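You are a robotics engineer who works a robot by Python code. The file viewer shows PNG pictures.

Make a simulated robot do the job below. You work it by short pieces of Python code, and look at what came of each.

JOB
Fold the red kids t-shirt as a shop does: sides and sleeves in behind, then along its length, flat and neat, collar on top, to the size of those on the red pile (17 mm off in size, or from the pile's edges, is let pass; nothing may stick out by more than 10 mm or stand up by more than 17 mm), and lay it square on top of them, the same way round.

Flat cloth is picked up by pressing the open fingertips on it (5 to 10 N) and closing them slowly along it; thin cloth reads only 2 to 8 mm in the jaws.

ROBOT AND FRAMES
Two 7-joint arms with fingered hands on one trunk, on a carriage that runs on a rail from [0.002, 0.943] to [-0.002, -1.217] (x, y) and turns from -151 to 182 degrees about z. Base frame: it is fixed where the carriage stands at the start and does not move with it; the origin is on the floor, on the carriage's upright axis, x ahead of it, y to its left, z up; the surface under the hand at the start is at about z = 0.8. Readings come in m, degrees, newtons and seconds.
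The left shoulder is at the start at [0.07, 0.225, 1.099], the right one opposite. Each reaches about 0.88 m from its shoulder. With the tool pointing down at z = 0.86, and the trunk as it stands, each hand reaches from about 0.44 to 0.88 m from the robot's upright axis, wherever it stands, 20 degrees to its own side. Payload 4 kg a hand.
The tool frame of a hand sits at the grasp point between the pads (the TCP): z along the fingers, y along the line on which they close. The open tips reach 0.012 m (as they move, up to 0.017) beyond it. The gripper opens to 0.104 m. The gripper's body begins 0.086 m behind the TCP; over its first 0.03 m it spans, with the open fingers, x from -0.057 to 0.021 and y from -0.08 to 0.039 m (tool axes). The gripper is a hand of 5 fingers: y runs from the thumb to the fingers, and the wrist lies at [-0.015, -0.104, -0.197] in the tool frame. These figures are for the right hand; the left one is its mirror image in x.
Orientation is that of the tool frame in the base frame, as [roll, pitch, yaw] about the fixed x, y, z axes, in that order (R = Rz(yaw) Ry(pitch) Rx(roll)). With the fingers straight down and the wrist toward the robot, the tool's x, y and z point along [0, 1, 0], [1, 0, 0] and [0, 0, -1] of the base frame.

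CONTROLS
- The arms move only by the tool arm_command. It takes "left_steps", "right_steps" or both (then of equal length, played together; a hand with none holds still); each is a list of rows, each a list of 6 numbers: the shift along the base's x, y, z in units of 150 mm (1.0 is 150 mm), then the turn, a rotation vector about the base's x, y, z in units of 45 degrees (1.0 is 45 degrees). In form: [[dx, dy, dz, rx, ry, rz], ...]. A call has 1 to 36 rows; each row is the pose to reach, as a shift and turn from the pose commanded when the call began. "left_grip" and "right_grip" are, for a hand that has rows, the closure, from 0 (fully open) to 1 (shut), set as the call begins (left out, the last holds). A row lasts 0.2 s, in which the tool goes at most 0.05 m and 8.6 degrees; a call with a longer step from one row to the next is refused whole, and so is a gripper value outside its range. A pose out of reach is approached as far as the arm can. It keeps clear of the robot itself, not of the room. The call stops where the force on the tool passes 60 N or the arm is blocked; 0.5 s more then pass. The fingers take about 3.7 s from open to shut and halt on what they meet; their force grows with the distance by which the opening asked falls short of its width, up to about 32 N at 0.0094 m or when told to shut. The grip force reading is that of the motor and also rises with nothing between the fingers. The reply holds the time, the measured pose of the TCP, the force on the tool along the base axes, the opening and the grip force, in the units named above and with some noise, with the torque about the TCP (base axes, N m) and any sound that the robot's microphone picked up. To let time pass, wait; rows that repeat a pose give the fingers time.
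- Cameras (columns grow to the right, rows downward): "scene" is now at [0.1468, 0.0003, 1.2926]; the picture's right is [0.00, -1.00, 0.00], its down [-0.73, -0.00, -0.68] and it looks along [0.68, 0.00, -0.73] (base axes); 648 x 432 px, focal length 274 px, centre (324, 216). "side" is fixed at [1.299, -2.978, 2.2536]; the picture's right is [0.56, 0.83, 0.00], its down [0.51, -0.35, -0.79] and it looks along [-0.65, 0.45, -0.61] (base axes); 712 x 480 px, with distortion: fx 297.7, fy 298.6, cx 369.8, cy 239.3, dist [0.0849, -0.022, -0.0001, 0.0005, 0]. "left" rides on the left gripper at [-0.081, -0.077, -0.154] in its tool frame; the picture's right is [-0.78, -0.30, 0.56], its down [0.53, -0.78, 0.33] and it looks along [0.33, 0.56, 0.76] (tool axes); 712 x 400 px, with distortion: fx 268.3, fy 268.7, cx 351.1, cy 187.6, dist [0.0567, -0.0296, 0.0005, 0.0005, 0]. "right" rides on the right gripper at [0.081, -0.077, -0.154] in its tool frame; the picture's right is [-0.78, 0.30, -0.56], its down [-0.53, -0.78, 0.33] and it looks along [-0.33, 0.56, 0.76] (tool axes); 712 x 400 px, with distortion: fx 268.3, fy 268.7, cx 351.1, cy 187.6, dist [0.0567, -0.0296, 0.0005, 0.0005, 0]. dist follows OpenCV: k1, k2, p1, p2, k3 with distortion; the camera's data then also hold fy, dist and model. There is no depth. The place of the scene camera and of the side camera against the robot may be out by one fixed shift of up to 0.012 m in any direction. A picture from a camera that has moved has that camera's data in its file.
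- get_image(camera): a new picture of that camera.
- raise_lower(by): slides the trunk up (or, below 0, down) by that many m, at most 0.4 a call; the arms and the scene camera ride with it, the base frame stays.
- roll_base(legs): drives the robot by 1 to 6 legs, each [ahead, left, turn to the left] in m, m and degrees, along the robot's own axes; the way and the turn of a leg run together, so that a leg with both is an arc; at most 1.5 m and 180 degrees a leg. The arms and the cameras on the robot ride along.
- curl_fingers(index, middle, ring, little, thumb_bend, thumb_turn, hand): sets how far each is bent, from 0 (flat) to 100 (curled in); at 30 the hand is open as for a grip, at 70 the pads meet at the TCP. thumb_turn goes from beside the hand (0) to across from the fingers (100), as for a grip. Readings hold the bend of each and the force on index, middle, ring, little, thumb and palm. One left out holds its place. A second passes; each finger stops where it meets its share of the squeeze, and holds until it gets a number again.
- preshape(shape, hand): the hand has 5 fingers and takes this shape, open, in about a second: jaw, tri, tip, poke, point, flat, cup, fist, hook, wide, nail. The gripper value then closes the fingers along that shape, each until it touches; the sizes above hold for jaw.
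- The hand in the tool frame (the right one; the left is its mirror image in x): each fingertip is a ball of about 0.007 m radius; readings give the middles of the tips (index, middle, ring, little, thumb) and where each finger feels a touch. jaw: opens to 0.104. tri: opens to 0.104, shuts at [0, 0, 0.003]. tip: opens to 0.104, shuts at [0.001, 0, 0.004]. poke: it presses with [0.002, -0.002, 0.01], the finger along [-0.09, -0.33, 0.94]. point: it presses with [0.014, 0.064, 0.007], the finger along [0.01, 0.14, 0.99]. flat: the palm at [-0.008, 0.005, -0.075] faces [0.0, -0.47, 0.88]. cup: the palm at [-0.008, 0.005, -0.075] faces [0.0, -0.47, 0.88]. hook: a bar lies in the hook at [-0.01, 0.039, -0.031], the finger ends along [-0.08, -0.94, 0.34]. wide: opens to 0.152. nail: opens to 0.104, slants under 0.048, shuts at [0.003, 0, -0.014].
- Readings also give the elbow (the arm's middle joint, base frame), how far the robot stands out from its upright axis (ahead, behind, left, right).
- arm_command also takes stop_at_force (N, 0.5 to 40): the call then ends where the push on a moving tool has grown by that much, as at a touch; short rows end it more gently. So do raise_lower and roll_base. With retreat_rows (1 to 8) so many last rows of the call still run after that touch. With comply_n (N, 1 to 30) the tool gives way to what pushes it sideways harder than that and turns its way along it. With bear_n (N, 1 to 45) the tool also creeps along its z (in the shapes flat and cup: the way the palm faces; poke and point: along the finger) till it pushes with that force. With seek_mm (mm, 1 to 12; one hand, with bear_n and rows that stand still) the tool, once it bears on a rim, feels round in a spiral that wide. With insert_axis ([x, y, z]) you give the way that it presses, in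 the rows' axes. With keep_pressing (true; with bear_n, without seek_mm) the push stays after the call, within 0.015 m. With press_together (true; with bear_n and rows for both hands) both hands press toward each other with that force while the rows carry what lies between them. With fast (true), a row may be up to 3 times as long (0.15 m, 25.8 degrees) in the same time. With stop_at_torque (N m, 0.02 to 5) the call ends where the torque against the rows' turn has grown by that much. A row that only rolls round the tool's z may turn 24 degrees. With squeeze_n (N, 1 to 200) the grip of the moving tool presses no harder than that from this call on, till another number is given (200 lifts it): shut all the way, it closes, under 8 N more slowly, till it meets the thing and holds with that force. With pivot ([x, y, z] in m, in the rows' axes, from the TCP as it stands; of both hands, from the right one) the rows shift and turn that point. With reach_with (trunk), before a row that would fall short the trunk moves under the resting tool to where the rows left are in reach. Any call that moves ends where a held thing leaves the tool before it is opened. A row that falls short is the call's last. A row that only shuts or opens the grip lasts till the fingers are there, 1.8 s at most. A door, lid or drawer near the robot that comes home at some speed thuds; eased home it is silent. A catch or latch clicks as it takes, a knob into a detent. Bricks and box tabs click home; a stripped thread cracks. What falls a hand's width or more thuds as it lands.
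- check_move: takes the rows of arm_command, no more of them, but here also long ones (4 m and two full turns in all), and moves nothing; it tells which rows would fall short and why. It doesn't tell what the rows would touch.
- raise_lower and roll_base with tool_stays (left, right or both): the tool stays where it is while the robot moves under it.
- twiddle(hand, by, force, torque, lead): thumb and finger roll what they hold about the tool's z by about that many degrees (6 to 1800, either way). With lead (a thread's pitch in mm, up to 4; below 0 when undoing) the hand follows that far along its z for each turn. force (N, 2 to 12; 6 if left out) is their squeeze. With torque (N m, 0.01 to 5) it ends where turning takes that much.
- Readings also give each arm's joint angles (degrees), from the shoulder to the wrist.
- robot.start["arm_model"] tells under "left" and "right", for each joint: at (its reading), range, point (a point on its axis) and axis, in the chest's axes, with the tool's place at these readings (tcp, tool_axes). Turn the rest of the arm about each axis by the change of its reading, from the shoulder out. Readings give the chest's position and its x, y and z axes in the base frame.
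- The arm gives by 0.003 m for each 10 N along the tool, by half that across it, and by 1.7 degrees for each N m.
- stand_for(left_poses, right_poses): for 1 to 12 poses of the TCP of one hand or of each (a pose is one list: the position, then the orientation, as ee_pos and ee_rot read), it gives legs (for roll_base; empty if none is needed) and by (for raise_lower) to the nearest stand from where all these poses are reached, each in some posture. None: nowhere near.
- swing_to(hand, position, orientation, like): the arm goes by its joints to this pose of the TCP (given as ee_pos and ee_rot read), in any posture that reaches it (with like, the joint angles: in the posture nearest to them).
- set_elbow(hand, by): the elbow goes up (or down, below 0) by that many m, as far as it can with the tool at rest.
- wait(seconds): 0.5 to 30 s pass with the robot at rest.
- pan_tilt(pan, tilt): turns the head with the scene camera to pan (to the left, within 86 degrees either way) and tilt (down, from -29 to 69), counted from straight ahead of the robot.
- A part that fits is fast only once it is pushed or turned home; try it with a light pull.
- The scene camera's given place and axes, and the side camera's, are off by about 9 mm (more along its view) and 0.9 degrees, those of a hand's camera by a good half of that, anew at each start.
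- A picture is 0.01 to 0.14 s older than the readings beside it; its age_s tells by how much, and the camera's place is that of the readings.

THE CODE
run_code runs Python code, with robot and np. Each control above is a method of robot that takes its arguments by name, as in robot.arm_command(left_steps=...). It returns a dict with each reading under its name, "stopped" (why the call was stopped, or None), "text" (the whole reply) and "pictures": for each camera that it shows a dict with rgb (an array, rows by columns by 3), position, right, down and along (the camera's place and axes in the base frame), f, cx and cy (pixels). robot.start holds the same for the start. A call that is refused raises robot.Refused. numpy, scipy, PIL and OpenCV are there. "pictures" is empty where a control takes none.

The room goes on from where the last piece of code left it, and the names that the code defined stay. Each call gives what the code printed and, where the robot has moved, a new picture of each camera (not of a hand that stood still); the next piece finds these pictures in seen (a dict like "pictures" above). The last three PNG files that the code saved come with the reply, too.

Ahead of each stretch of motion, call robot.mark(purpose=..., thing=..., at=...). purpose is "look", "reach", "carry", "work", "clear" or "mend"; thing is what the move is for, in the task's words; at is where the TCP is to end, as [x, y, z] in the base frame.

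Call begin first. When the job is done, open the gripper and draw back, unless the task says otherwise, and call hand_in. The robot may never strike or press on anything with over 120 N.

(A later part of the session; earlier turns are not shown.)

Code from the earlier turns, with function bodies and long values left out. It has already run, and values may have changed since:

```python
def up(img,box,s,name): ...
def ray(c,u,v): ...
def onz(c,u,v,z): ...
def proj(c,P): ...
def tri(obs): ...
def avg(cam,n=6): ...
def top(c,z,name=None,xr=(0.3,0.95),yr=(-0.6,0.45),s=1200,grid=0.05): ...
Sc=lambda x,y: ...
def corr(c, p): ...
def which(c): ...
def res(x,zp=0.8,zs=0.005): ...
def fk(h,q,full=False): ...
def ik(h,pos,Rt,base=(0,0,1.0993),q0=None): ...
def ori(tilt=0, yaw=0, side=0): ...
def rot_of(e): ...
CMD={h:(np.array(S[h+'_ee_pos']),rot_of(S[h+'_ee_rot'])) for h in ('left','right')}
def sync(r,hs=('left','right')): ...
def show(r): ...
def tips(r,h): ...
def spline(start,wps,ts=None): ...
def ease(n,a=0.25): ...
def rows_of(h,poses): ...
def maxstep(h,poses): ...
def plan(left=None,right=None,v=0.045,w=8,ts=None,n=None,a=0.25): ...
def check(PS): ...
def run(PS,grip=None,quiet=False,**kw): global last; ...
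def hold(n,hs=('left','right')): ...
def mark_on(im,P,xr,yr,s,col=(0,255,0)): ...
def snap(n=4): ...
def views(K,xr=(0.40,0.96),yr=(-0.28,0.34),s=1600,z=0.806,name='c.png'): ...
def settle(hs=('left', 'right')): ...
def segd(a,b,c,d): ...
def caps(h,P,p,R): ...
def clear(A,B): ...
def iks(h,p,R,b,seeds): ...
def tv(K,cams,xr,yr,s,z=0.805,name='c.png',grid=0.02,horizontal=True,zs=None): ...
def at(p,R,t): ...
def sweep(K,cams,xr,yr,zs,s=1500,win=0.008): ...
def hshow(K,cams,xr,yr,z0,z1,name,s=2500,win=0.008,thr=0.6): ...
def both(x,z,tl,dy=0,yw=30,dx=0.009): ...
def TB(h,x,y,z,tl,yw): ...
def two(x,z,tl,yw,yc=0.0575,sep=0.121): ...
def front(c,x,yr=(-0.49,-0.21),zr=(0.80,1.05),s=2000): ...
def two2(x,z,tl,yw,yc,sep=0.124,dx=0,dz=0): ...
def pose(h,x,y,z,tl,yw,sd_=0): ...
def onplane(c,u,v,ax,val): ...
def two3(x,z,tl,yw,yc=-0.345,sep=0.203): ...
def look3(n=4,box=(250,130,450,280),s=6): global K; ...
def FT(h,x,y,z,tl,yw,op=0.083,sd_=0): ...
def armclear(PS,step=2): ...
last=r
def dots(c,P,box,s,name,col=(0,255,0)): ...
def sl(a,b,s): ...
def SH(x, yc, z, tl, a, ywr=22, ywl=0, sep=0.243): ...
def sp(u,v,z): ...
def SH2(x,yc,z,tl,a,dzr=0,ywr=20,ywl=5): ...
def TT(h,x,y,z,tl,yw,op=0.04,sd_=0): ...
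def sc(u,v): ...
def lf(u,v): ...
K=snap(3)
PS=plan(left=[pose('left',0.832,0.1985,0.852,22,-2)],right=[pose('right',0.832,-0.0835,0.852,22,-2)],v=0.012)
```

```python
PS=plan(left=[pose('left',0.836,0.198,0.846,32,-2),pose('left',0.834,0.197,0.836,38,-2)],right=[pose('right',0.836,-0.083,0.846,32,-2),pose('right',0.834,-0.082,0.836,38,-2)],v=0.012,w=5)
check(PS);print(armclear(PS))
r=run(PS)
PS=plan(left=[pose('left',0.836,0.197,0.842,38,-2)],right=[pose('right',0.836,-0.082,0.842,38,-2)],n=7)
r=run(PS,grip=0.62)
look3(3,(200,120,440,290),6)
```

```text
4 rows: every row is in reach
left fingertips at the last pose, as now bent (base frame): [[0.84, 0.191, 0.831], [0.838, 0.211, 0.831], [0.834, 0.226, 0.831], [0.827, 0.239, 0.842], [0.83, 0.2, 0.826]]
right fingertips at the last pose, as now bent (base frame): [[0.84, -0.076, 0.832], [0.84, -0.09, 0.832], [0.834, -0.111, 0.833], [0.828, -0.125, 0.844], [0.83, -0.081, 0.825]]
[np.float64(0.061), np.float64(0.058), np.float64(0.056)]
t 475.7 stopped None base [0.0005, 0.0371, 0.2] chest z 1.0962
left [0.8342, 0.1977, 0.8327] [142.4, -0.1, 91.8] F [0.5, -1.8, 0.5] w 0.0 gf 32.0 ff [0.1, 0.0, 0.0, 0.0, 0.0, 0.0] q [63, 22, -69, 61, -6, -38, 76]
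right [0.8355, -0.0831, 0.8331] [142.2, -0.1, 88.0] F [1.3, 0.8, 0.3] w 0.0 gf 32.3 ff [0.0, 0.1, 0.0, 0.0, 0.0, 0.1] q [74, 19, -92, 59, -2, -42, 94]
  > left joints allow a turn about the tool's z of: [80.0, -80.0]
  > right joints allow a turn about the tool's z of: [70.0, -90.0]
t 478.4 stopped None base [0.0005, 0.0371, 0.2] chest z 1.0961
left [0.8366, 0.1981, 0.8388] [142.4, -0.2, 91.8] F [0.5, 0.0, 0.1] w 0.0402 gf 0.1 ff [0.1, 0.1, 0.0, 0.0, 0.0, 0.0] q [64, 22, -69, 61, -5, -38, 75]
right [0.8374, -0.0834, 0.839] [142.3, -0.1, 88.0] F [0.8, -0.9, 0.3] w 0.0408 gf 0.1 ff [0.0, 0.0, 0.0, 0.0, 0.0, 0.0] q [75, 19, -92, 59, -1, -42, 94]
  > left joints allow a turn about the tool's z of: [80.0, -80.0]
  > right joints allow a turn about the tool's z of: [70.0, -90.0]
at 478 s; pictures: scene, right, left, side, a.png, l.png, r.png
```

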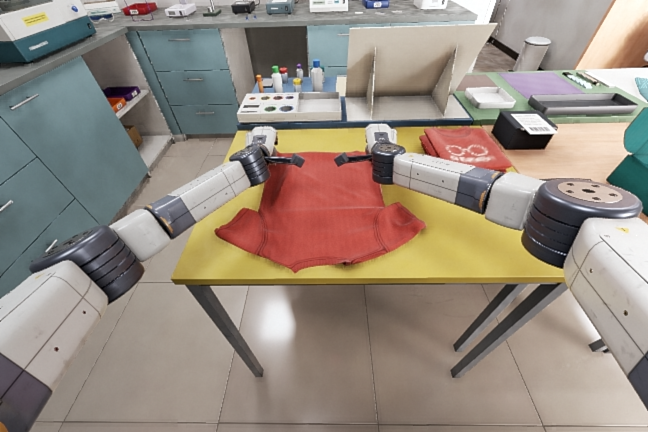

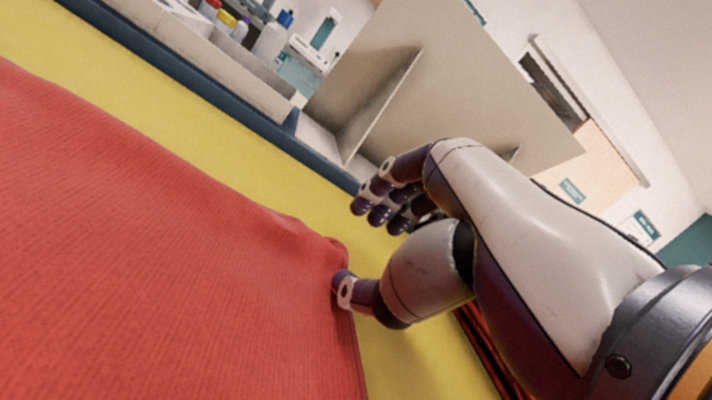

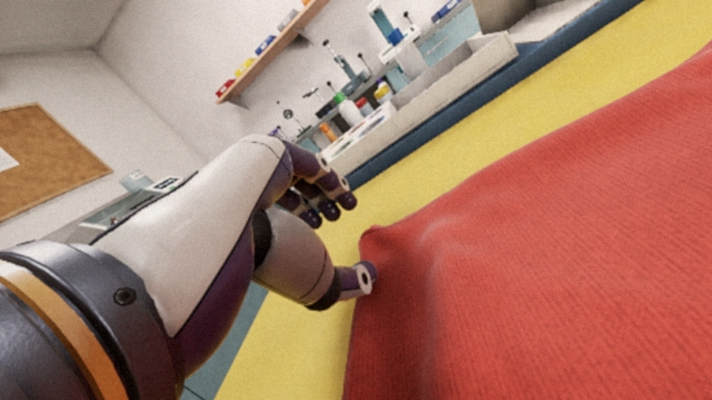

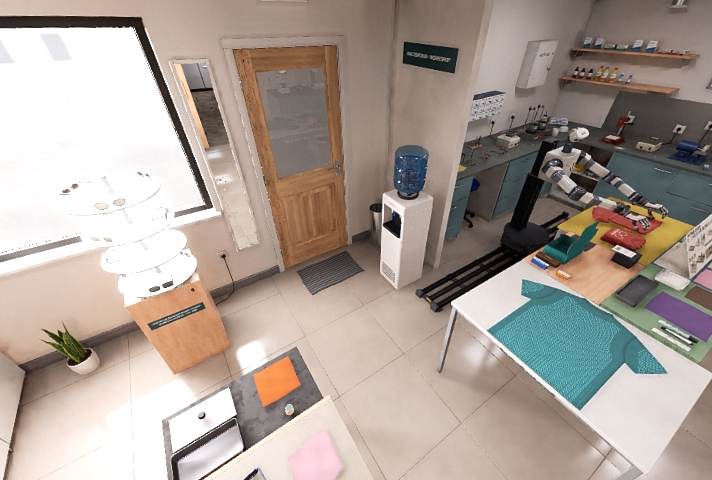

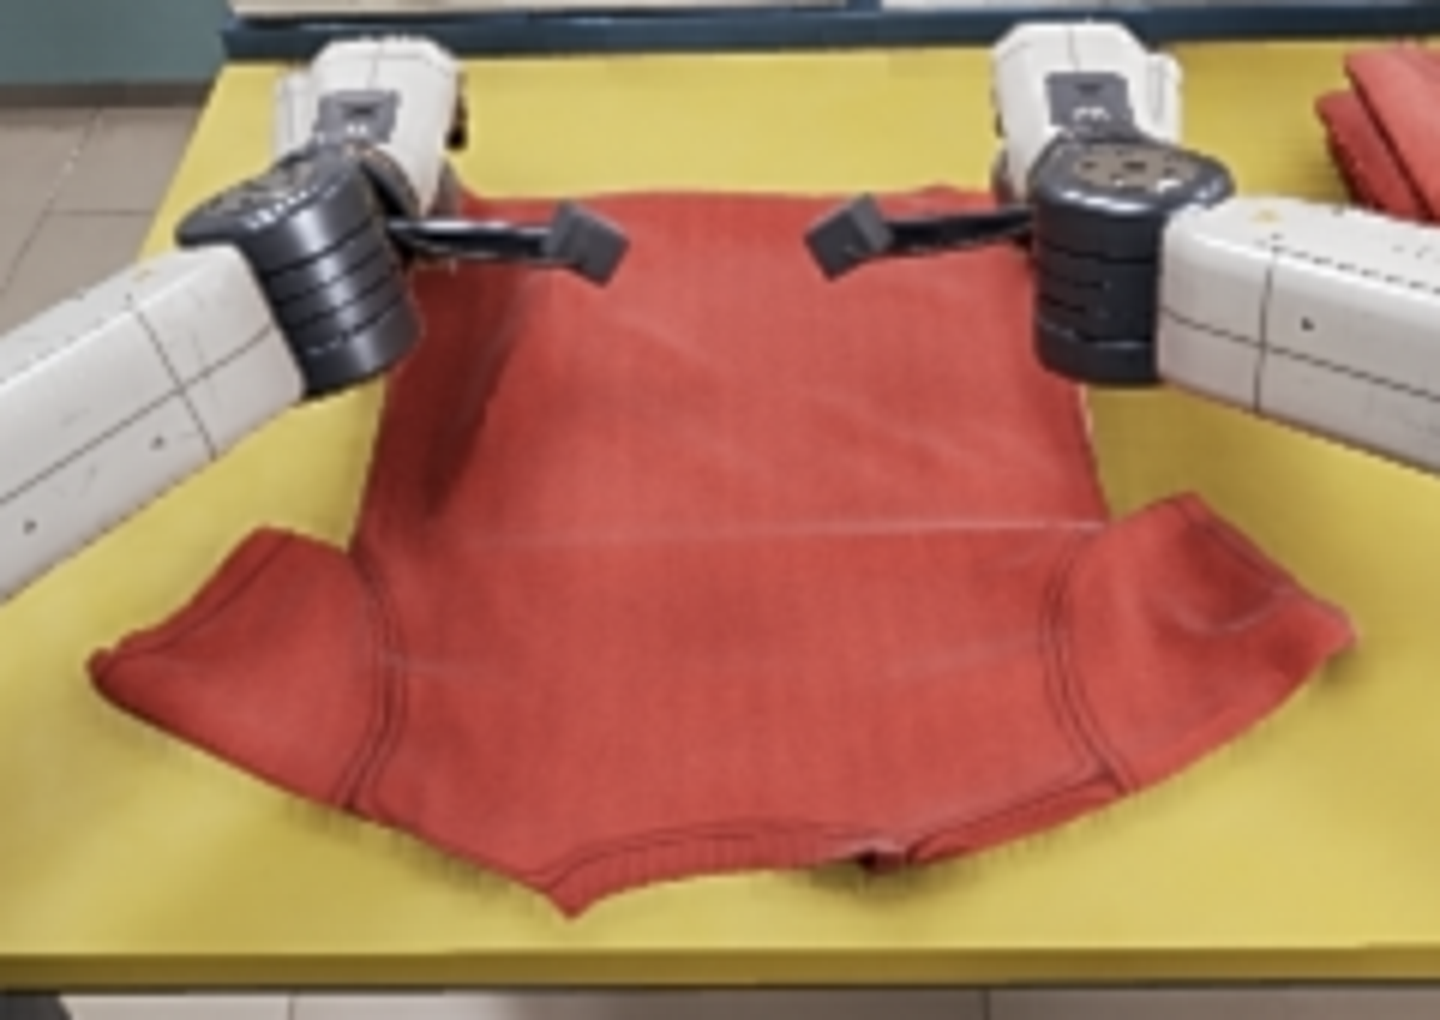

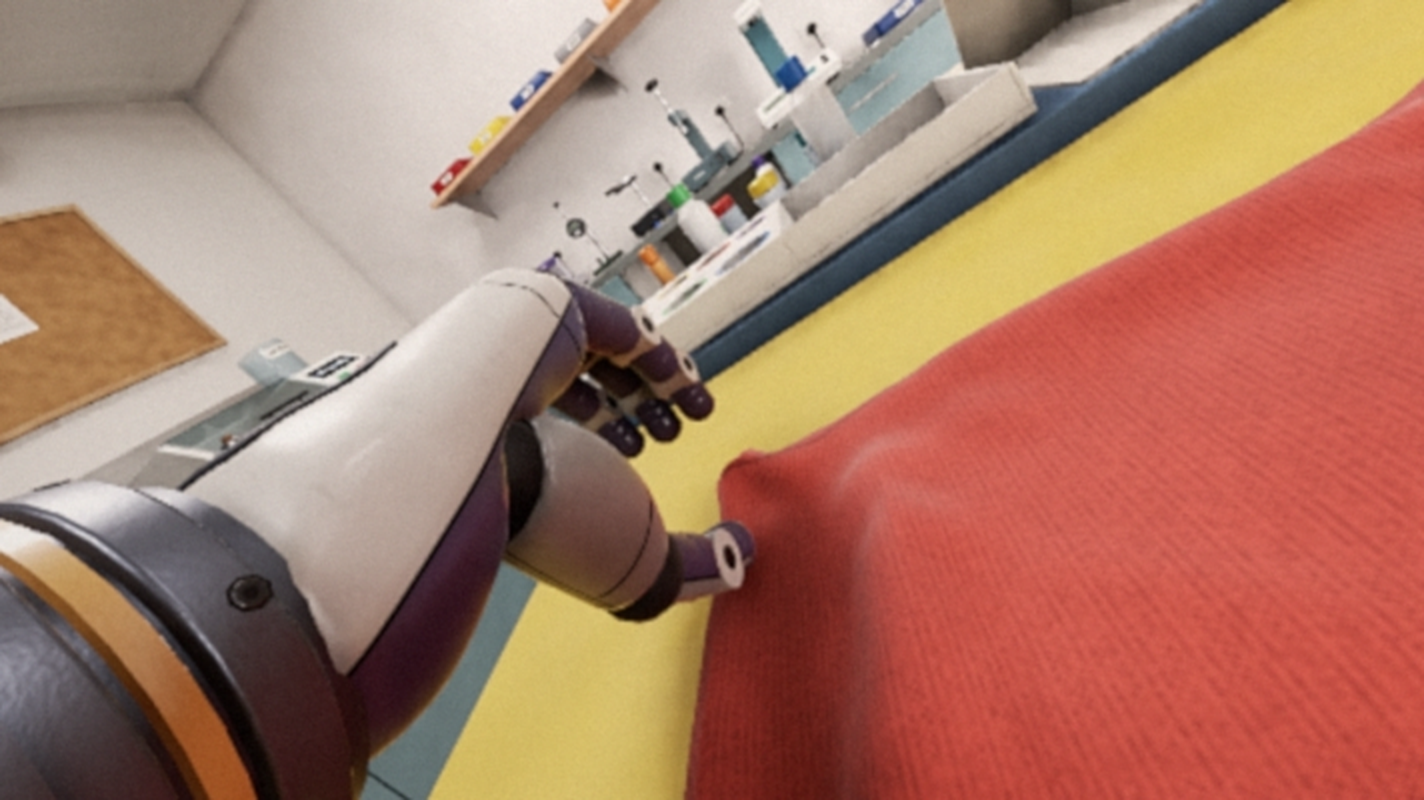

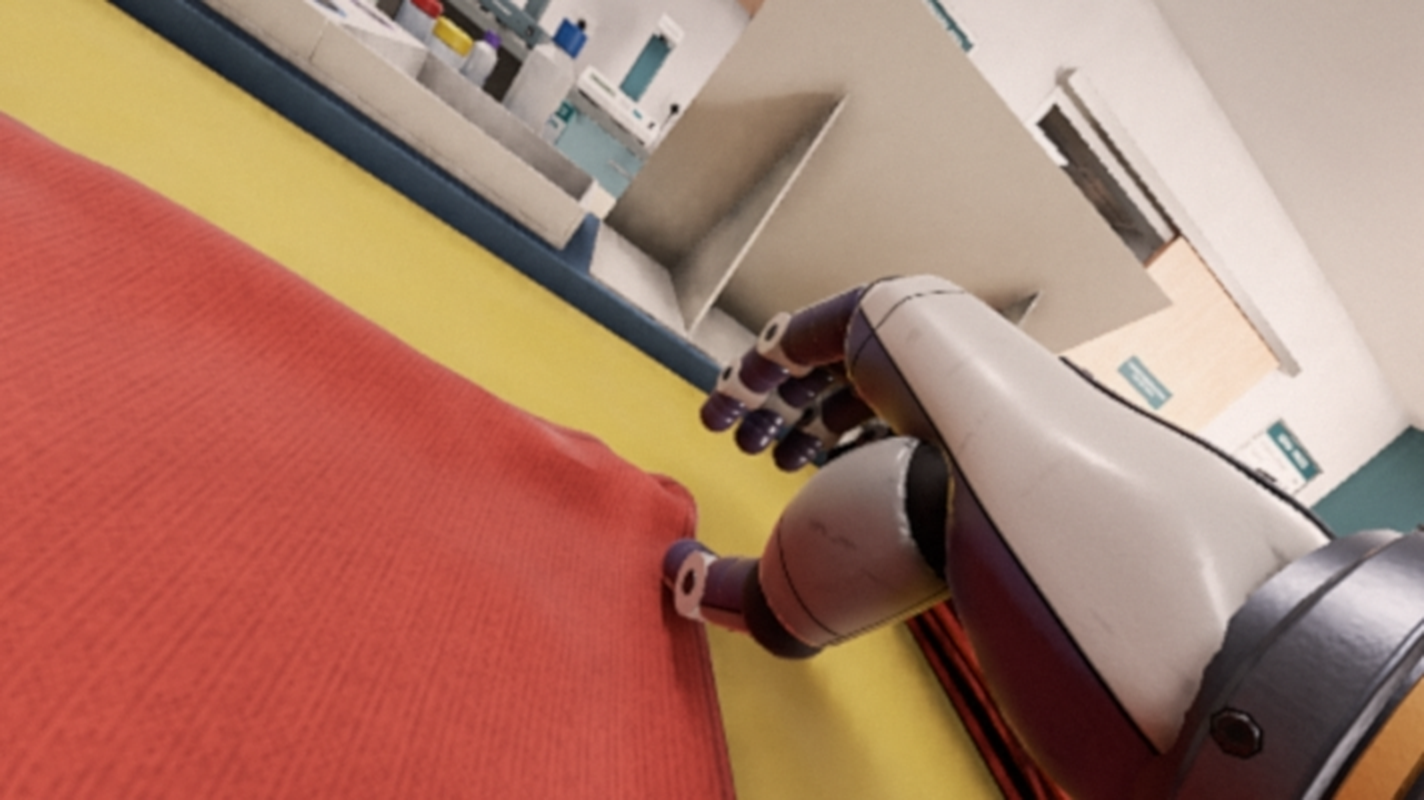

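```python
K=snap(6)
Z,Q=hshow(K,['left','right'],(0.74,0.92),(-0.04,0.16),0.8,0.845,'a.png',s=3500,win=0.012,thr=0.45)
tv(K,['scene','left','right'],(0.72,0.95),(-0.14,0.25),2400,z=0.82,name='c.png',horizontal=False)
for u,v in [(1424,85),(1200,215),(950,350),(800,445),(745,452)]:
    print('L',np.round(onz(K['left'],u/2,v/2,0.81),3),np.round(onz(K['left'],u/2,v/2,0.825),3))
for u,v in [(0,112),(200,212),(450,368),(590,435),(680,482)]:
    print('R',np.round(onz(K['right'],u/2,v/2,0.81),3),np.round(onz(K['right'],u/2,v/2,0.825),3))
for u,v in [(500,197),(680,188),(850,196),(940,186)]:
    print('S',np.round(onz(K['scene'],200+u/6-.5,120+v/6-.5,0.81),3),np.round(onz(K['scene'],200+u/6-.5,120+v/6-.5,0.825),3))
```

```text
L [ 0.873 -0.04   0.81 ] [ 0.846 -0.018  0.825]
L [0.874 0.023 0.81 ] [0.847 0.035 0.825]
L [0.877 0.104 0.81 ] [0.849 0.105 0.825]
L [0.87  0.171 0.81 ] [0.843 0.163 0.825]
L [0.889 0.2   0.81 ] [0.86  0.188 0.825]
R [0.875 0.136 0.81 ] [0.848 0.116 0.825]
R [0.883 0.087 0.81 ] [0.855 0.075 0.825]
R [0.873 0.003 0.81 ] [0.846 0.003 0.825]
R [ 0.879 -0.055  0.81 ] [ 0.852 -0.047  0.825]
R [ 0.882 -0.102  0.81 ] [ 0.854 -0.087  0.825]
S [0.877 0.173 0.81 ] [0.854 0.169 0.825]
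S [0.882 0.08  0.81 ] [0.859 0.079 0.825]
S [ 0.872 -0.008  0.81 ] [ 0.849 -0.006  0.825]
S [ 0.88  -0.054  0.81 ] [ 0.856 -0.051  0.825]
at 478 s; pictures: a.png, c.png
```

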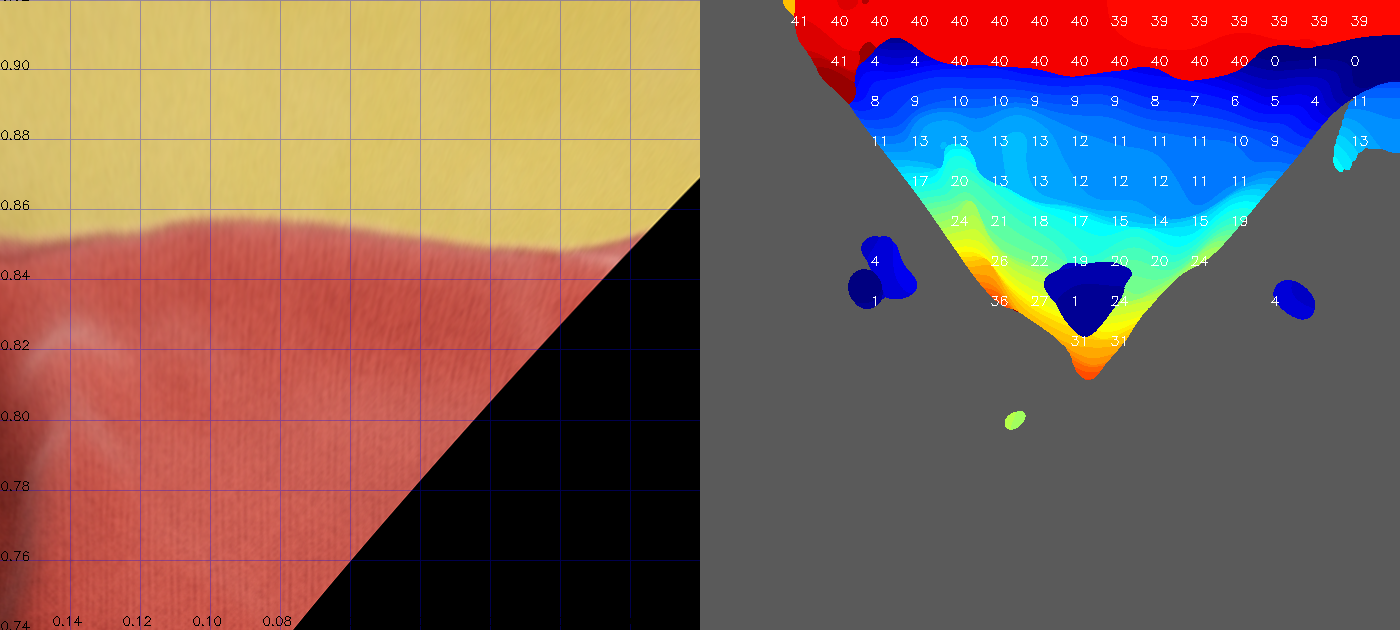

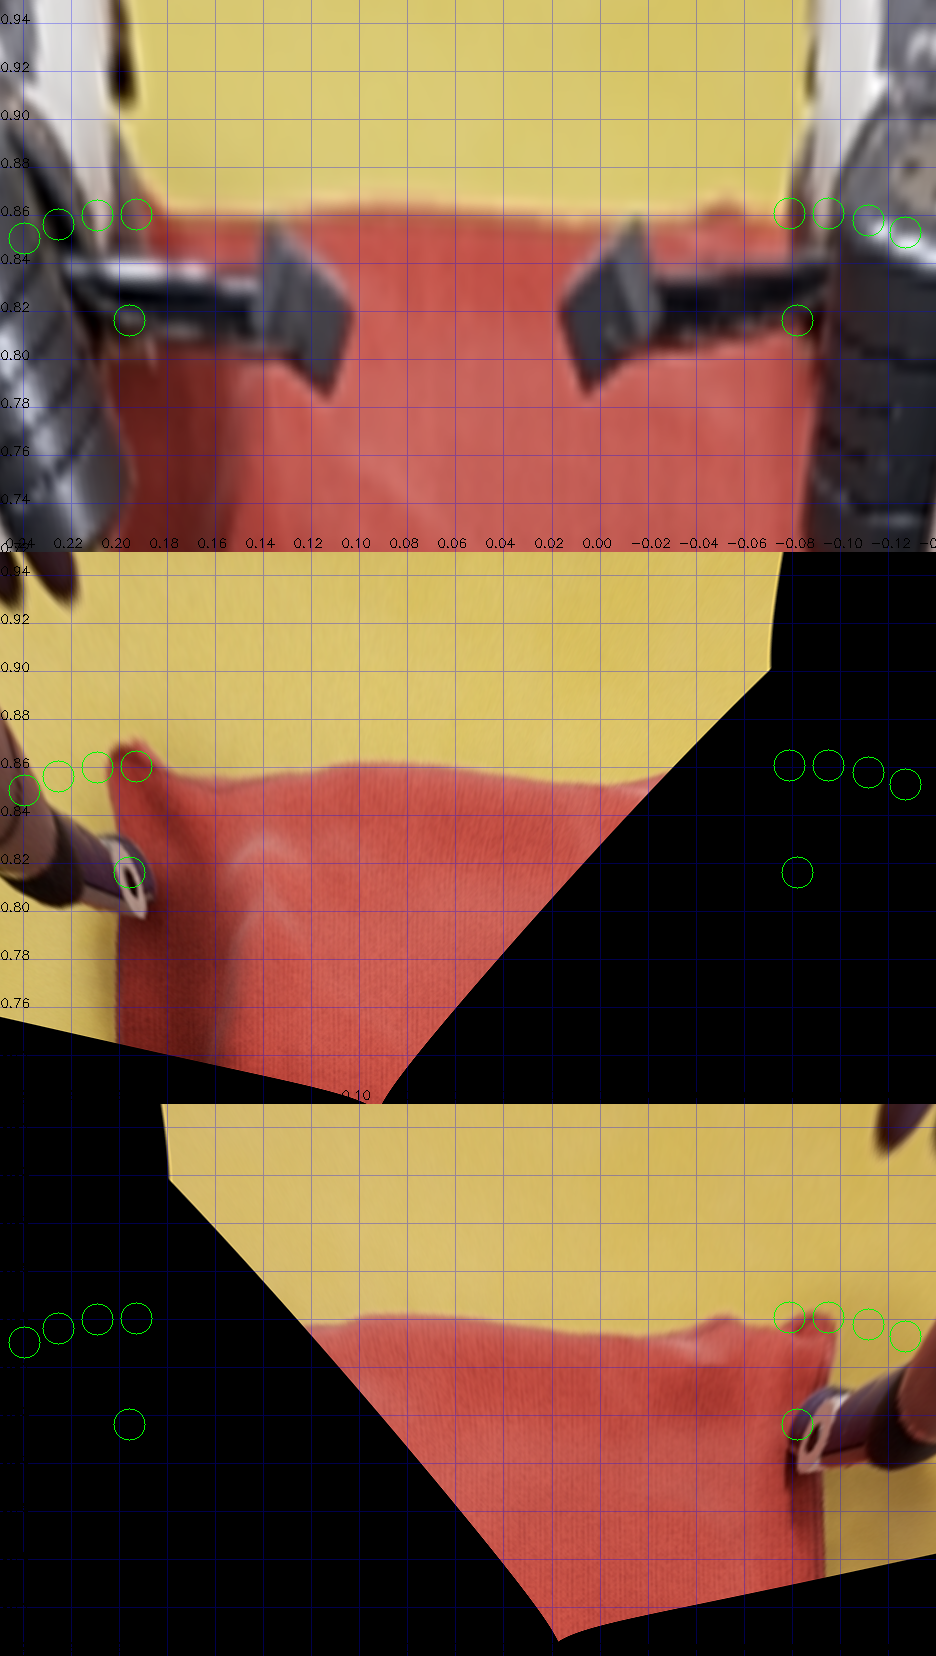

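```python
robot.mark(purpose='clear',thing='hem of the red t-shirt',at=[0.775,0.2,0.885])
PS=plan(left=[pose('left',0.822,0.198,0.868,28,-2),pose('left',0.775,0.20,0.885,-2,-2)],right=[pose('right',0.822,-0.083,0.868,28,-2),pose('right',0.775,-0.085,0.885,-2,-2)],v=0.03,w=8)
check(PS);print(armclear(PS))
r=run(PS)
look3(5,(200,120,440,290),6)
tv(K,['scene','left','right'],(0.72,0.95),(-0.14,0.25),2400,z=0.812,name='c.png',horizontal=False)
```

```text
7 rows: every row is in reach
left fingertips at the last pose, as now bent (base frame): [[0.803, 0.196, 0.876], [0.802, 0.213, 0.876], [0.802, 0.229, 0.88], [0.804, 0.244, 0.892], [0.748, 0.2, 0.879]]
right fingertips at the last pose, as now bent (base frame): [[0.803, -0.081, 0.877], [0.802, -0.098, 0.877], [0.802, -0.115, 0.88], [0.805, -0.13, 0.893], [0.748, -0.085, 0.88]]
[np.float64(0.057), np.float64(0.061), np.float64(0.065), np.float64(0.068), np.float64(0.068)]
t 480.2 stopped None base [0.0005, 0.0371, 0.2] chest z 1.0981
left [0.7752, 0.2007, 0.8816] [-177.6, -0.2, 91.8] F [-0.2, -0.1, 0.4] w 0.0402 gf 0.1 ff [0.0, 0.0, 0.1, 0.0, 0.1, 0.1] q [80, 19, -70, 52, 54, -68, 34]
right [0.7767, -0.0863, 0.8815] [-178.0, -0.1, 87.9] F [1.2, -0.6, 0.4] w 0.0408 gf 0.2 ff [0.1, 0.0, 0.1, 0.0, 0.0, 0.1] q [88, 16, -90, 50, 66, -62, 42]
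  > left joints allow a turn about the tool's z of: [50.0, -50.0]
  > right joints allow a turn about the tool's z of: [50.0, -50.0]
at 480 s; pictures: scene, right, left, side, l.png, r.png, c.png
```

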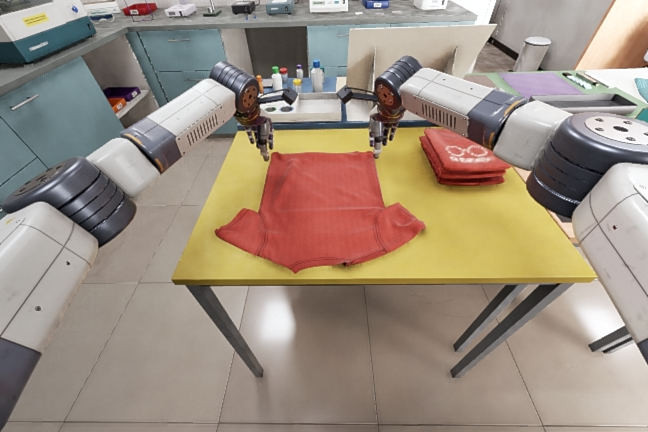

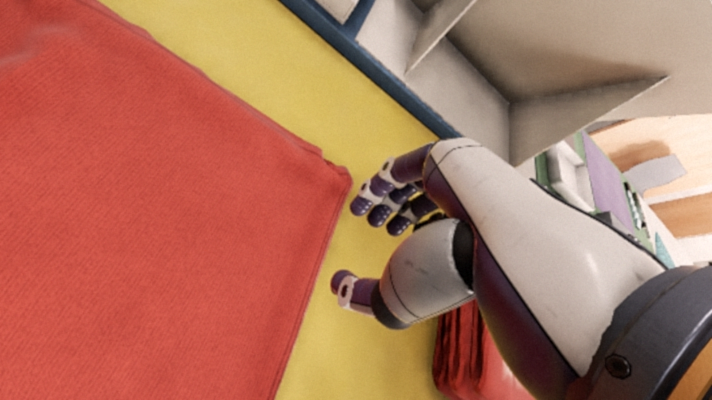

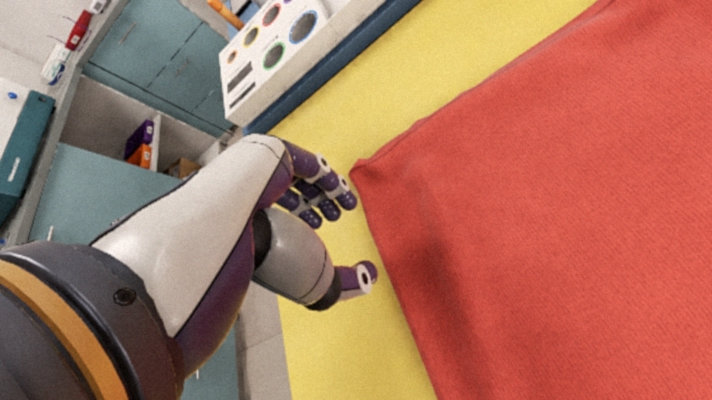

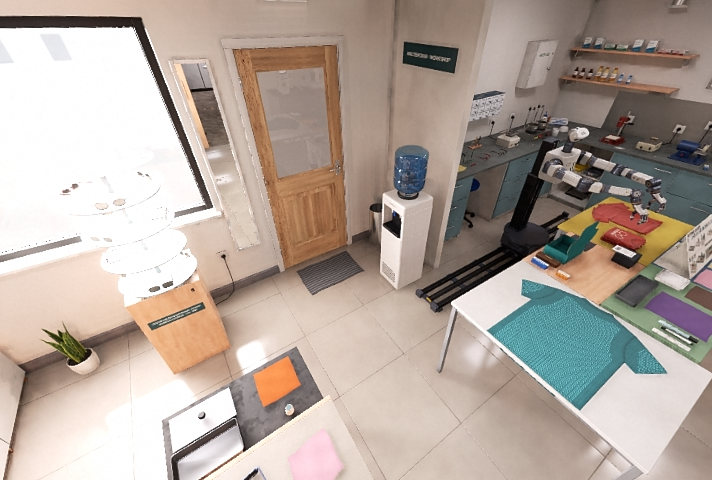

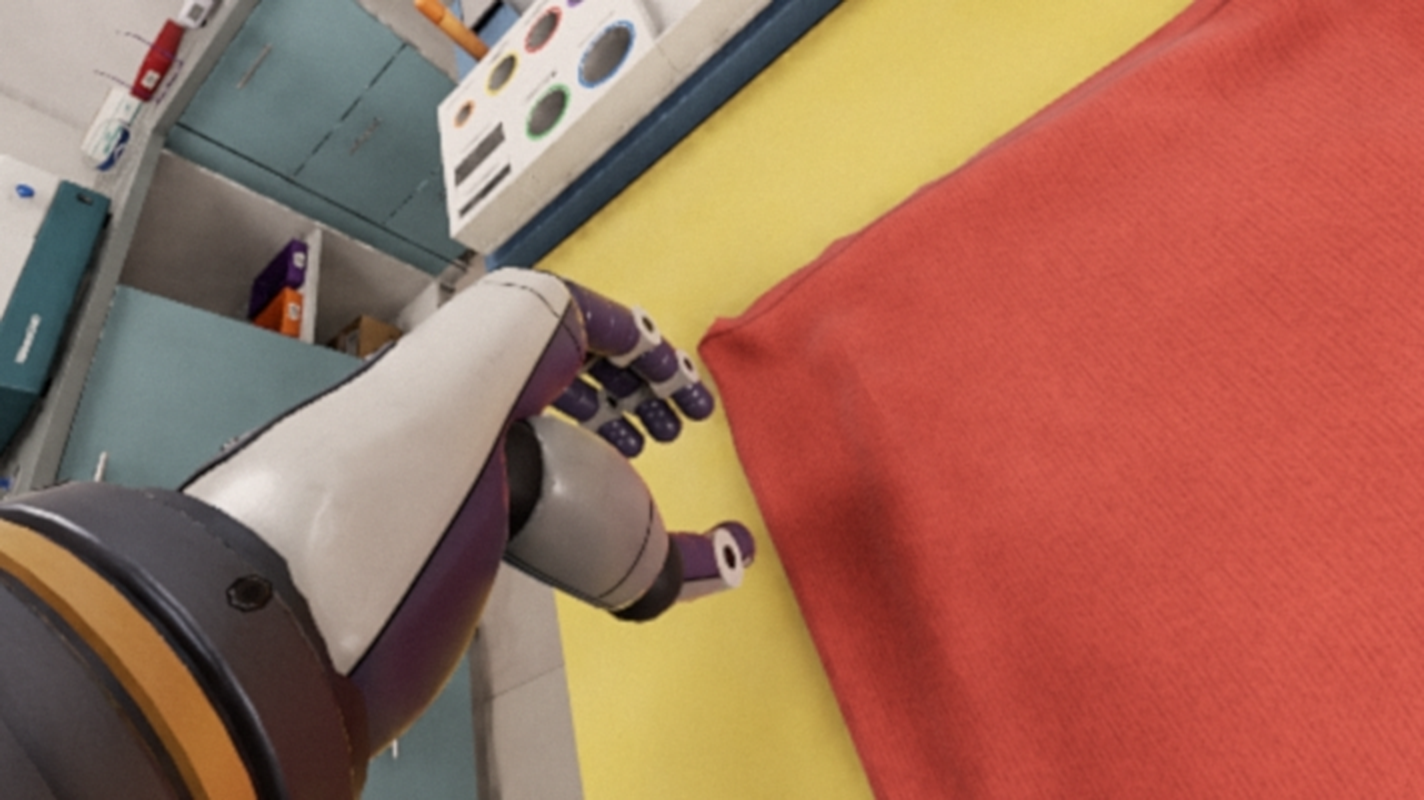

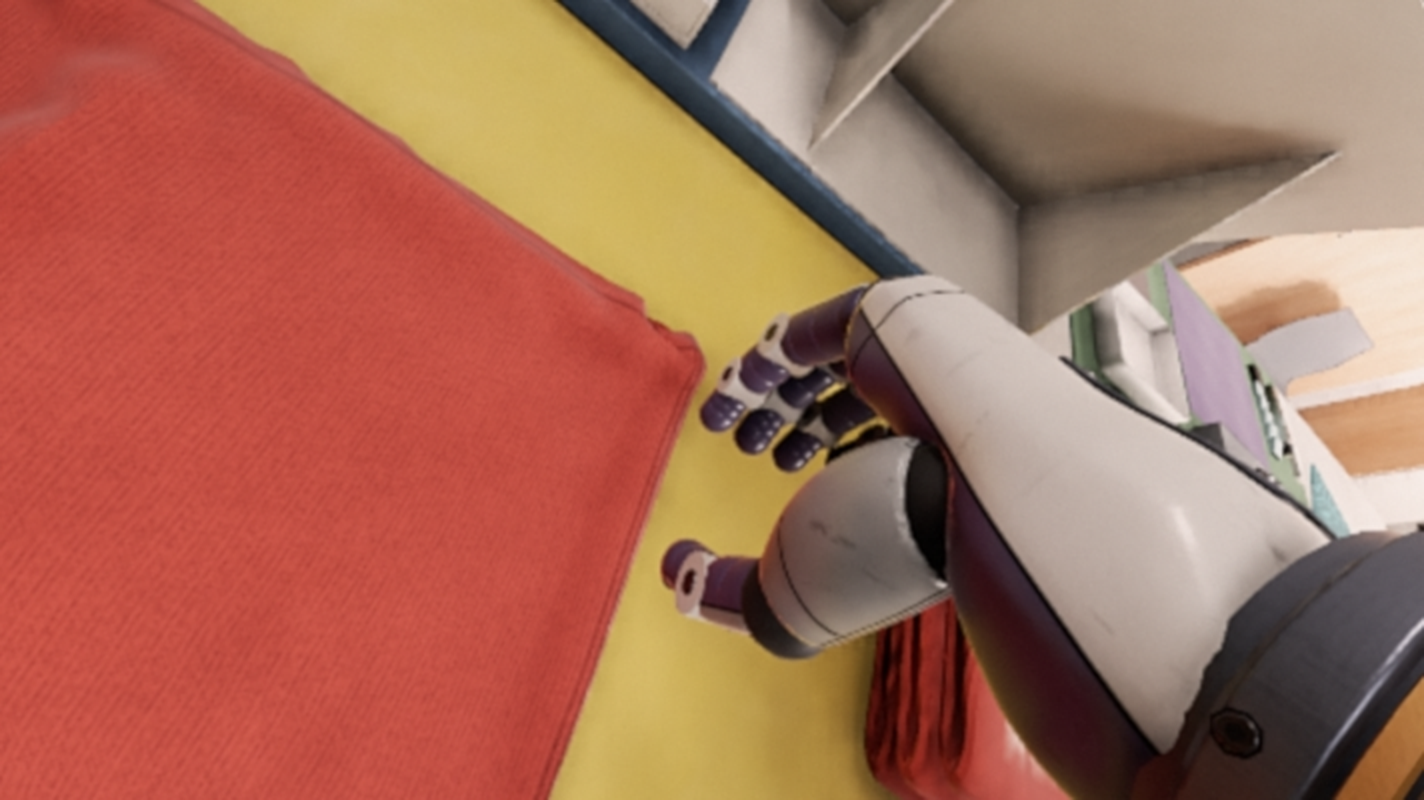

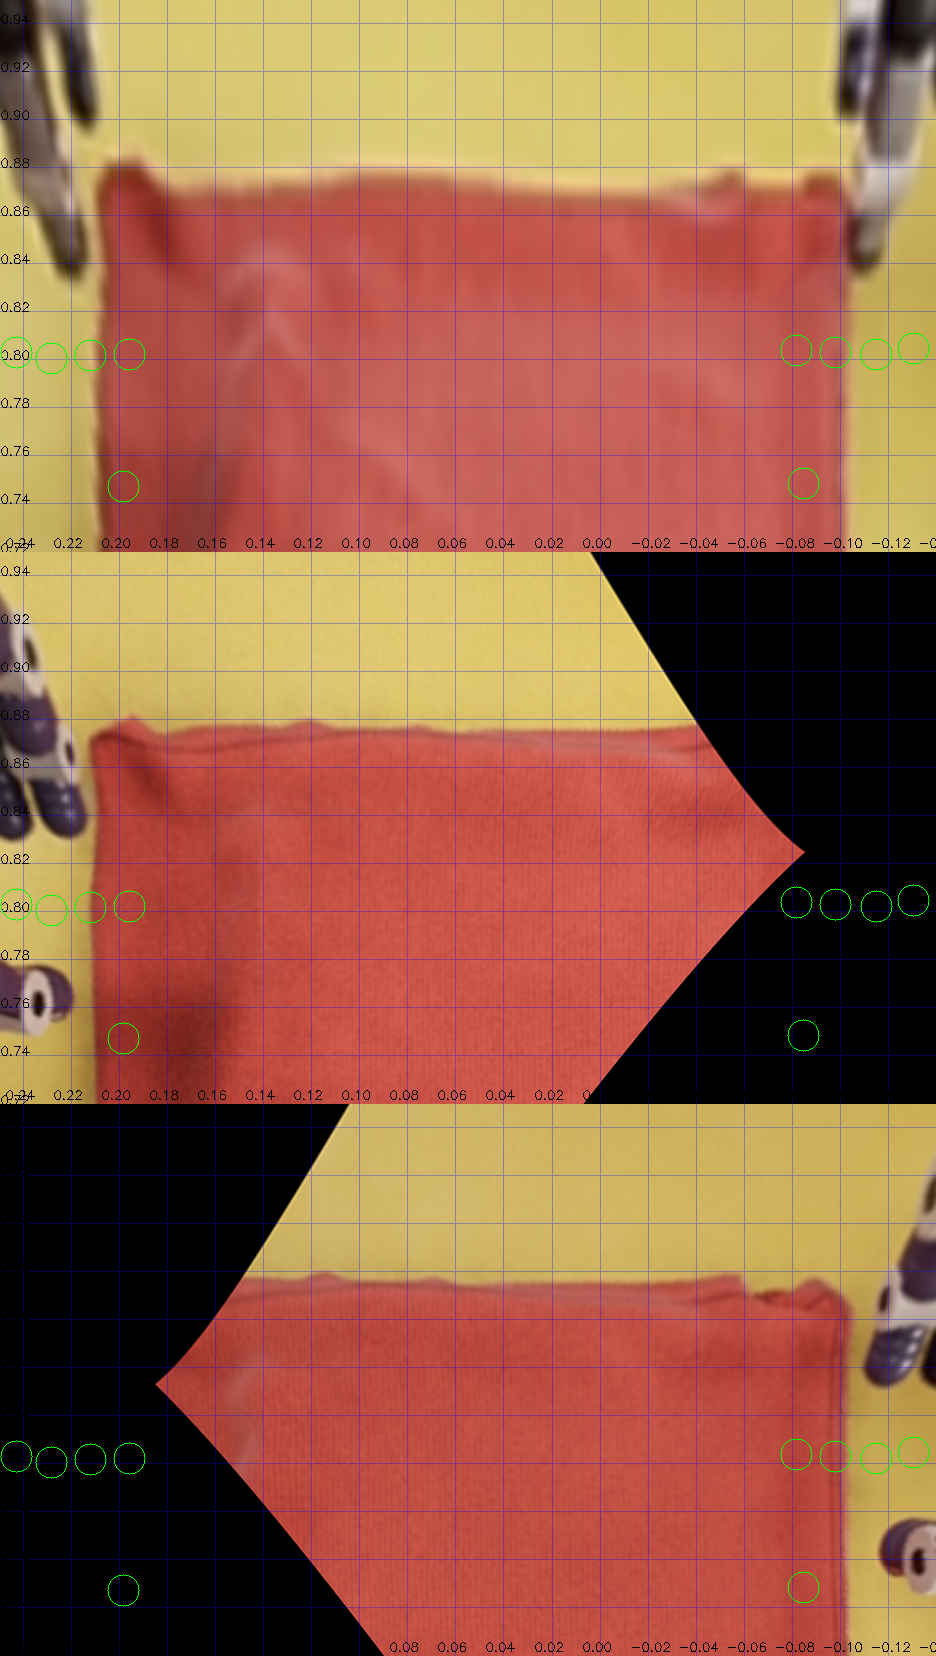

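```python
K=snap(8)
tv(K,['scene'],(0.40,0.92),(-0.22,0.34),2300,z=0.807,name='c.png')
Z,Q=hshow(K,['left','right'],(0.72,0.90),(-0.06,0.18),0.8,0.835,'a.png',s=3000,win=0.012,thr=0.4)
up(K['scene']['rgb'],(200,190,440,290),6,'b.png')
```

```text
at 480 s; pictures: c.png, a.png, b.png
```

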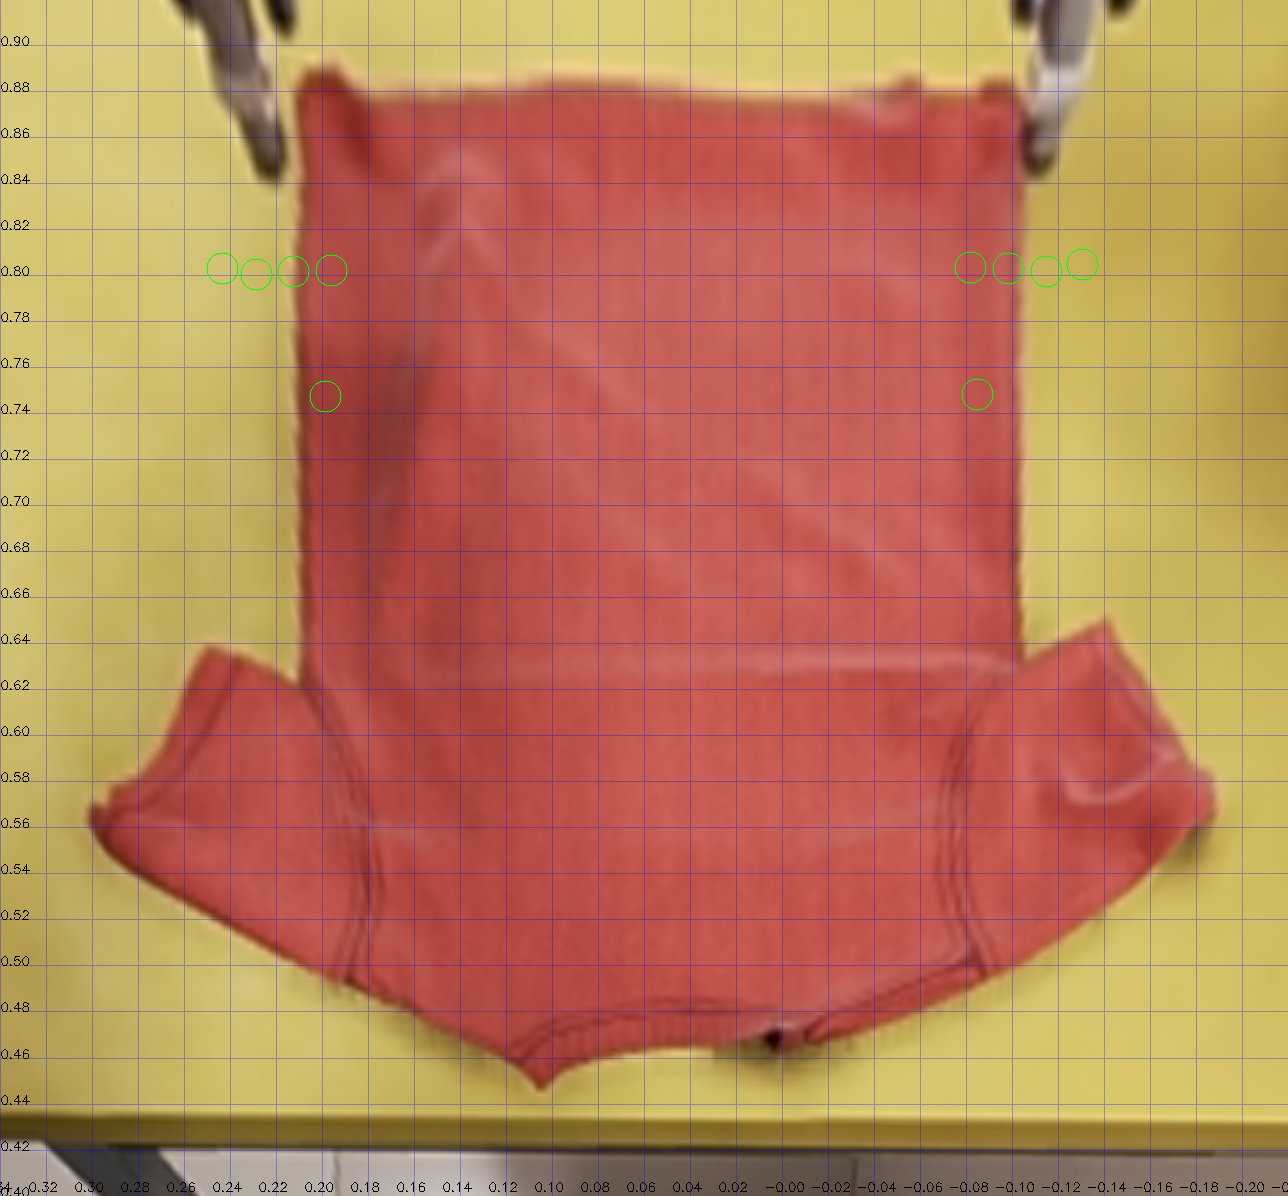

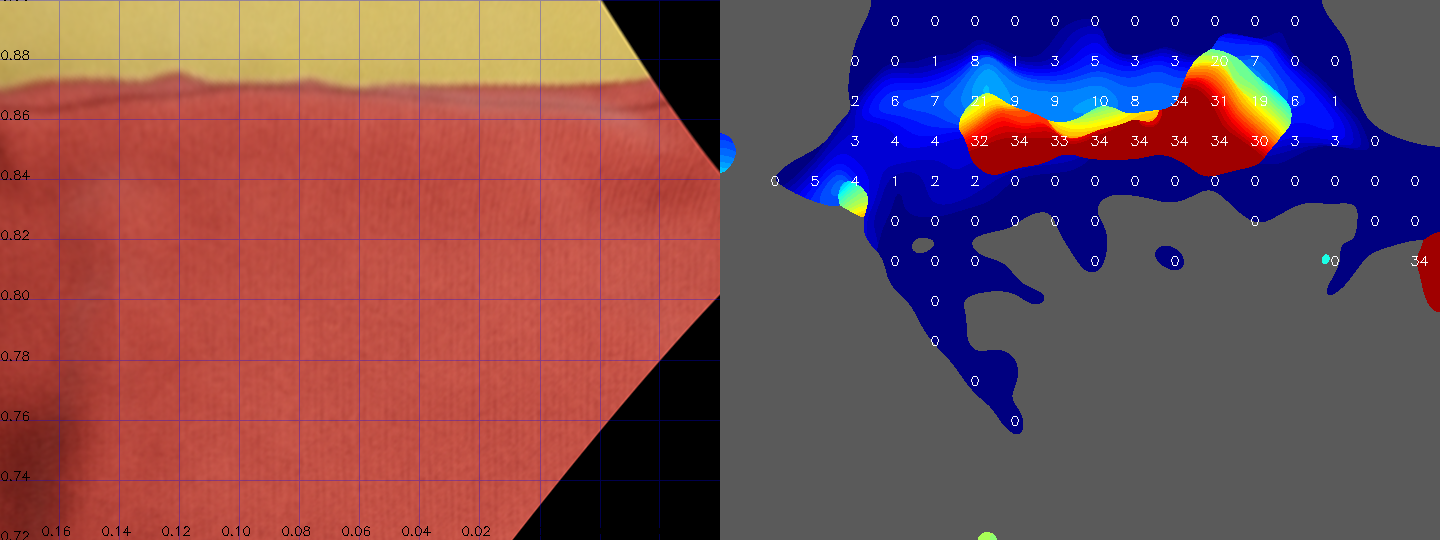

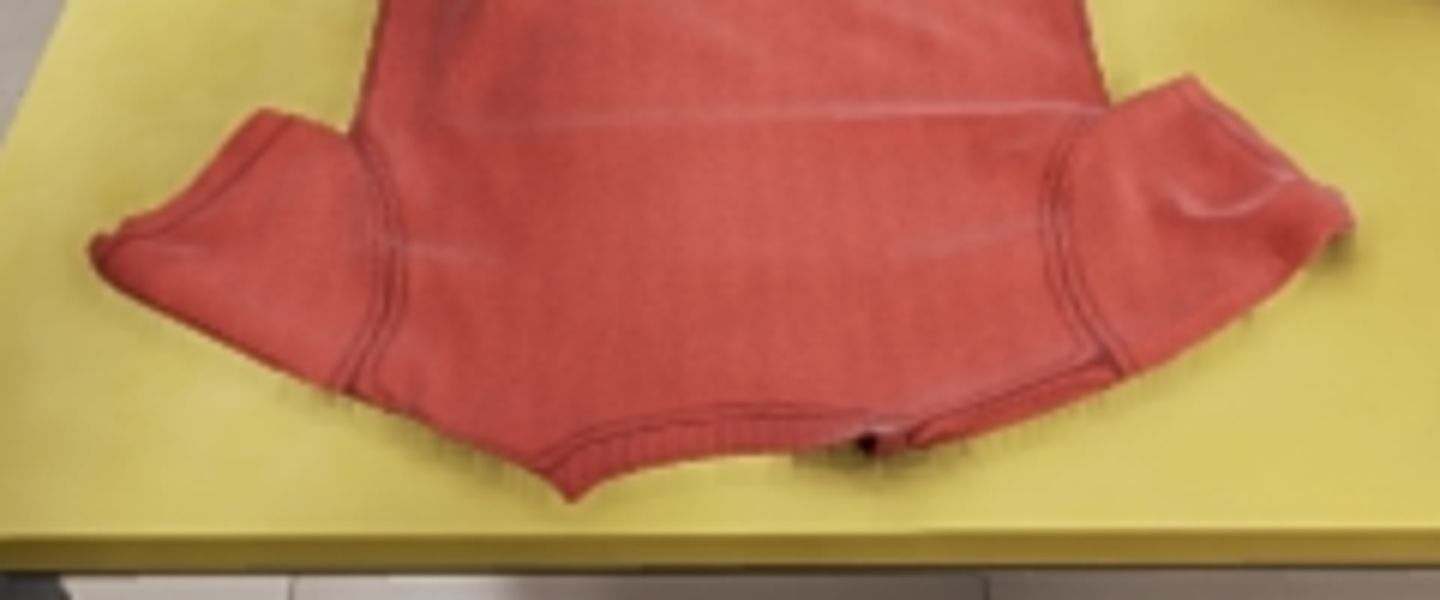

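```python
def LP(h,x,y,z,tl,lean,yw=90):
    # closing along y; lean>0: fingers lean ahead (+x)
    return pose(h,x,y,z,tl,yw,-lean)
print(LP('left',0,0,0,0,20)[1].as_matrix().round(2),LP('right',0,0,0,0,20)[1].as_matrix().round(2))
def evalpath(base,paths,q0=None):
    q={h:np.array(last[h+'_joint angles'],float) for h in paths} if q0 is None else dict(q0)
    err=0;cl=9;Q=[]
    for i in range(len(paths['left'])):
        C={}
        for h in paths:
            p,R=paths[h][i];q[h],e,P=ik(h,p,R,base,q[h]);err=max(err,e);C[h]=caps(h,P,p,R)
        cl=min(cl,clear(C['left'],C['right']));Q.append((q['left'].round(),q['right'].round()))
    return err,cl,Q
res_=[]
for hd in (-20,-28,-36):
  for by in (0.2,0.26,0.33,0.4):
    for lean in (10,20):
        paths={'left':[LP('left',0.853,0.19,0.815,0,lean),LP('left',0.853,0.135,0.87,-3,lean),LP('left',0.853,0.08,0.82,-6,lean)],
               'right':[LP('right',0.565,0.275,0.815,0,0),LP('right',0.565,0.135,0.95,10,0),LP('right',0.565,-0.01,0.825,20,0)]}
        e,c,Q=evalpath((by,hd,1.06),paths)
        print(hd,by,lean,round(e,1),round(c,3),Q[0][0][3],Q[-1][0][3],Q[0][1][3],Q[-1][1][3])
```

```text
[[ 0.94 -0.    0.34]
 [ 0.   -1.   -0.  ]
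 [ 0.34  0.   -0.94]] [[-0.94  0.    0.34]
 [ 0.    1.    0.  ]
 [-0.34  0.   -0.94]]
-20 0.2 10 52.3 0.037 7.0 7.0 44.0 51.0
-20 0.2 20 25.6 0.033 7.0 7.0 44.0 51.0
-20 0.26 10 69.5 0.053 7.0 7.0 52.0 42.0
-20 0.26 20 43.9 0.046 7.0 7.0 52.0 42.0
-20 0.33 10 94.1 0.068 7.0 7.0 57.0 22.0
-20 0.33 20 70.0 0.06 7.0 7.0 57.0 22.0
-20 0.4 10 123.4 0.08 7.0 7.0 59.0 7.0
-20 0.4 20 100.9 0.07 7.0 7.0 59.0 7.0
-28 0.2 10 37.5 0.035 7.0 7.0 50.0 32.0
-28 0.2 20 37.5 0.045 37.0 7.0 50.0 32.0
-28 0.26 10 44.0 0.05 7.0 7.0 42.0 7.0
-28 0.26 20 17.7 0.054 30.0 7.0 42.0 7.0
-28 0.33 10 67.7 0.068 7.0 7.0 42.0 7.0
-28 0.33 20 42.9 0.06 7.0 7.0 42.0 7.0
-28 0.4 10 96.1 0.082 7.0 7.0 45.0 7.0
-28 0.4 20 73.0 0.072 7.0 7.0 45.0 7.0
-36 0.2 10 82.1 0.044 30.0 7.0 59.0 7.0
-36 0.2 20 82.1 0.051 50.0 40.0 59.0 7.0
-36 0.26 10 52.8 0.056 23.0 7.0 52.0 7.0
-36 0.26 20 52.8 0.061 46.0 25.0 52.0 7.0
-36 0.33 10 46.7 0.064 7.0 7.0 43.0 7.0
-36 0.33 20 46.7 0.07 37.0 7.0 43.0 7.0
-36 0.4 10 71.5 0.08 7.0 7.0 31.0 7.0
-36 0.4 20 71.5 0.074 11.0 7.0 31.0 7.0
at 480 s; pictures: none, as the robot has not moved
```

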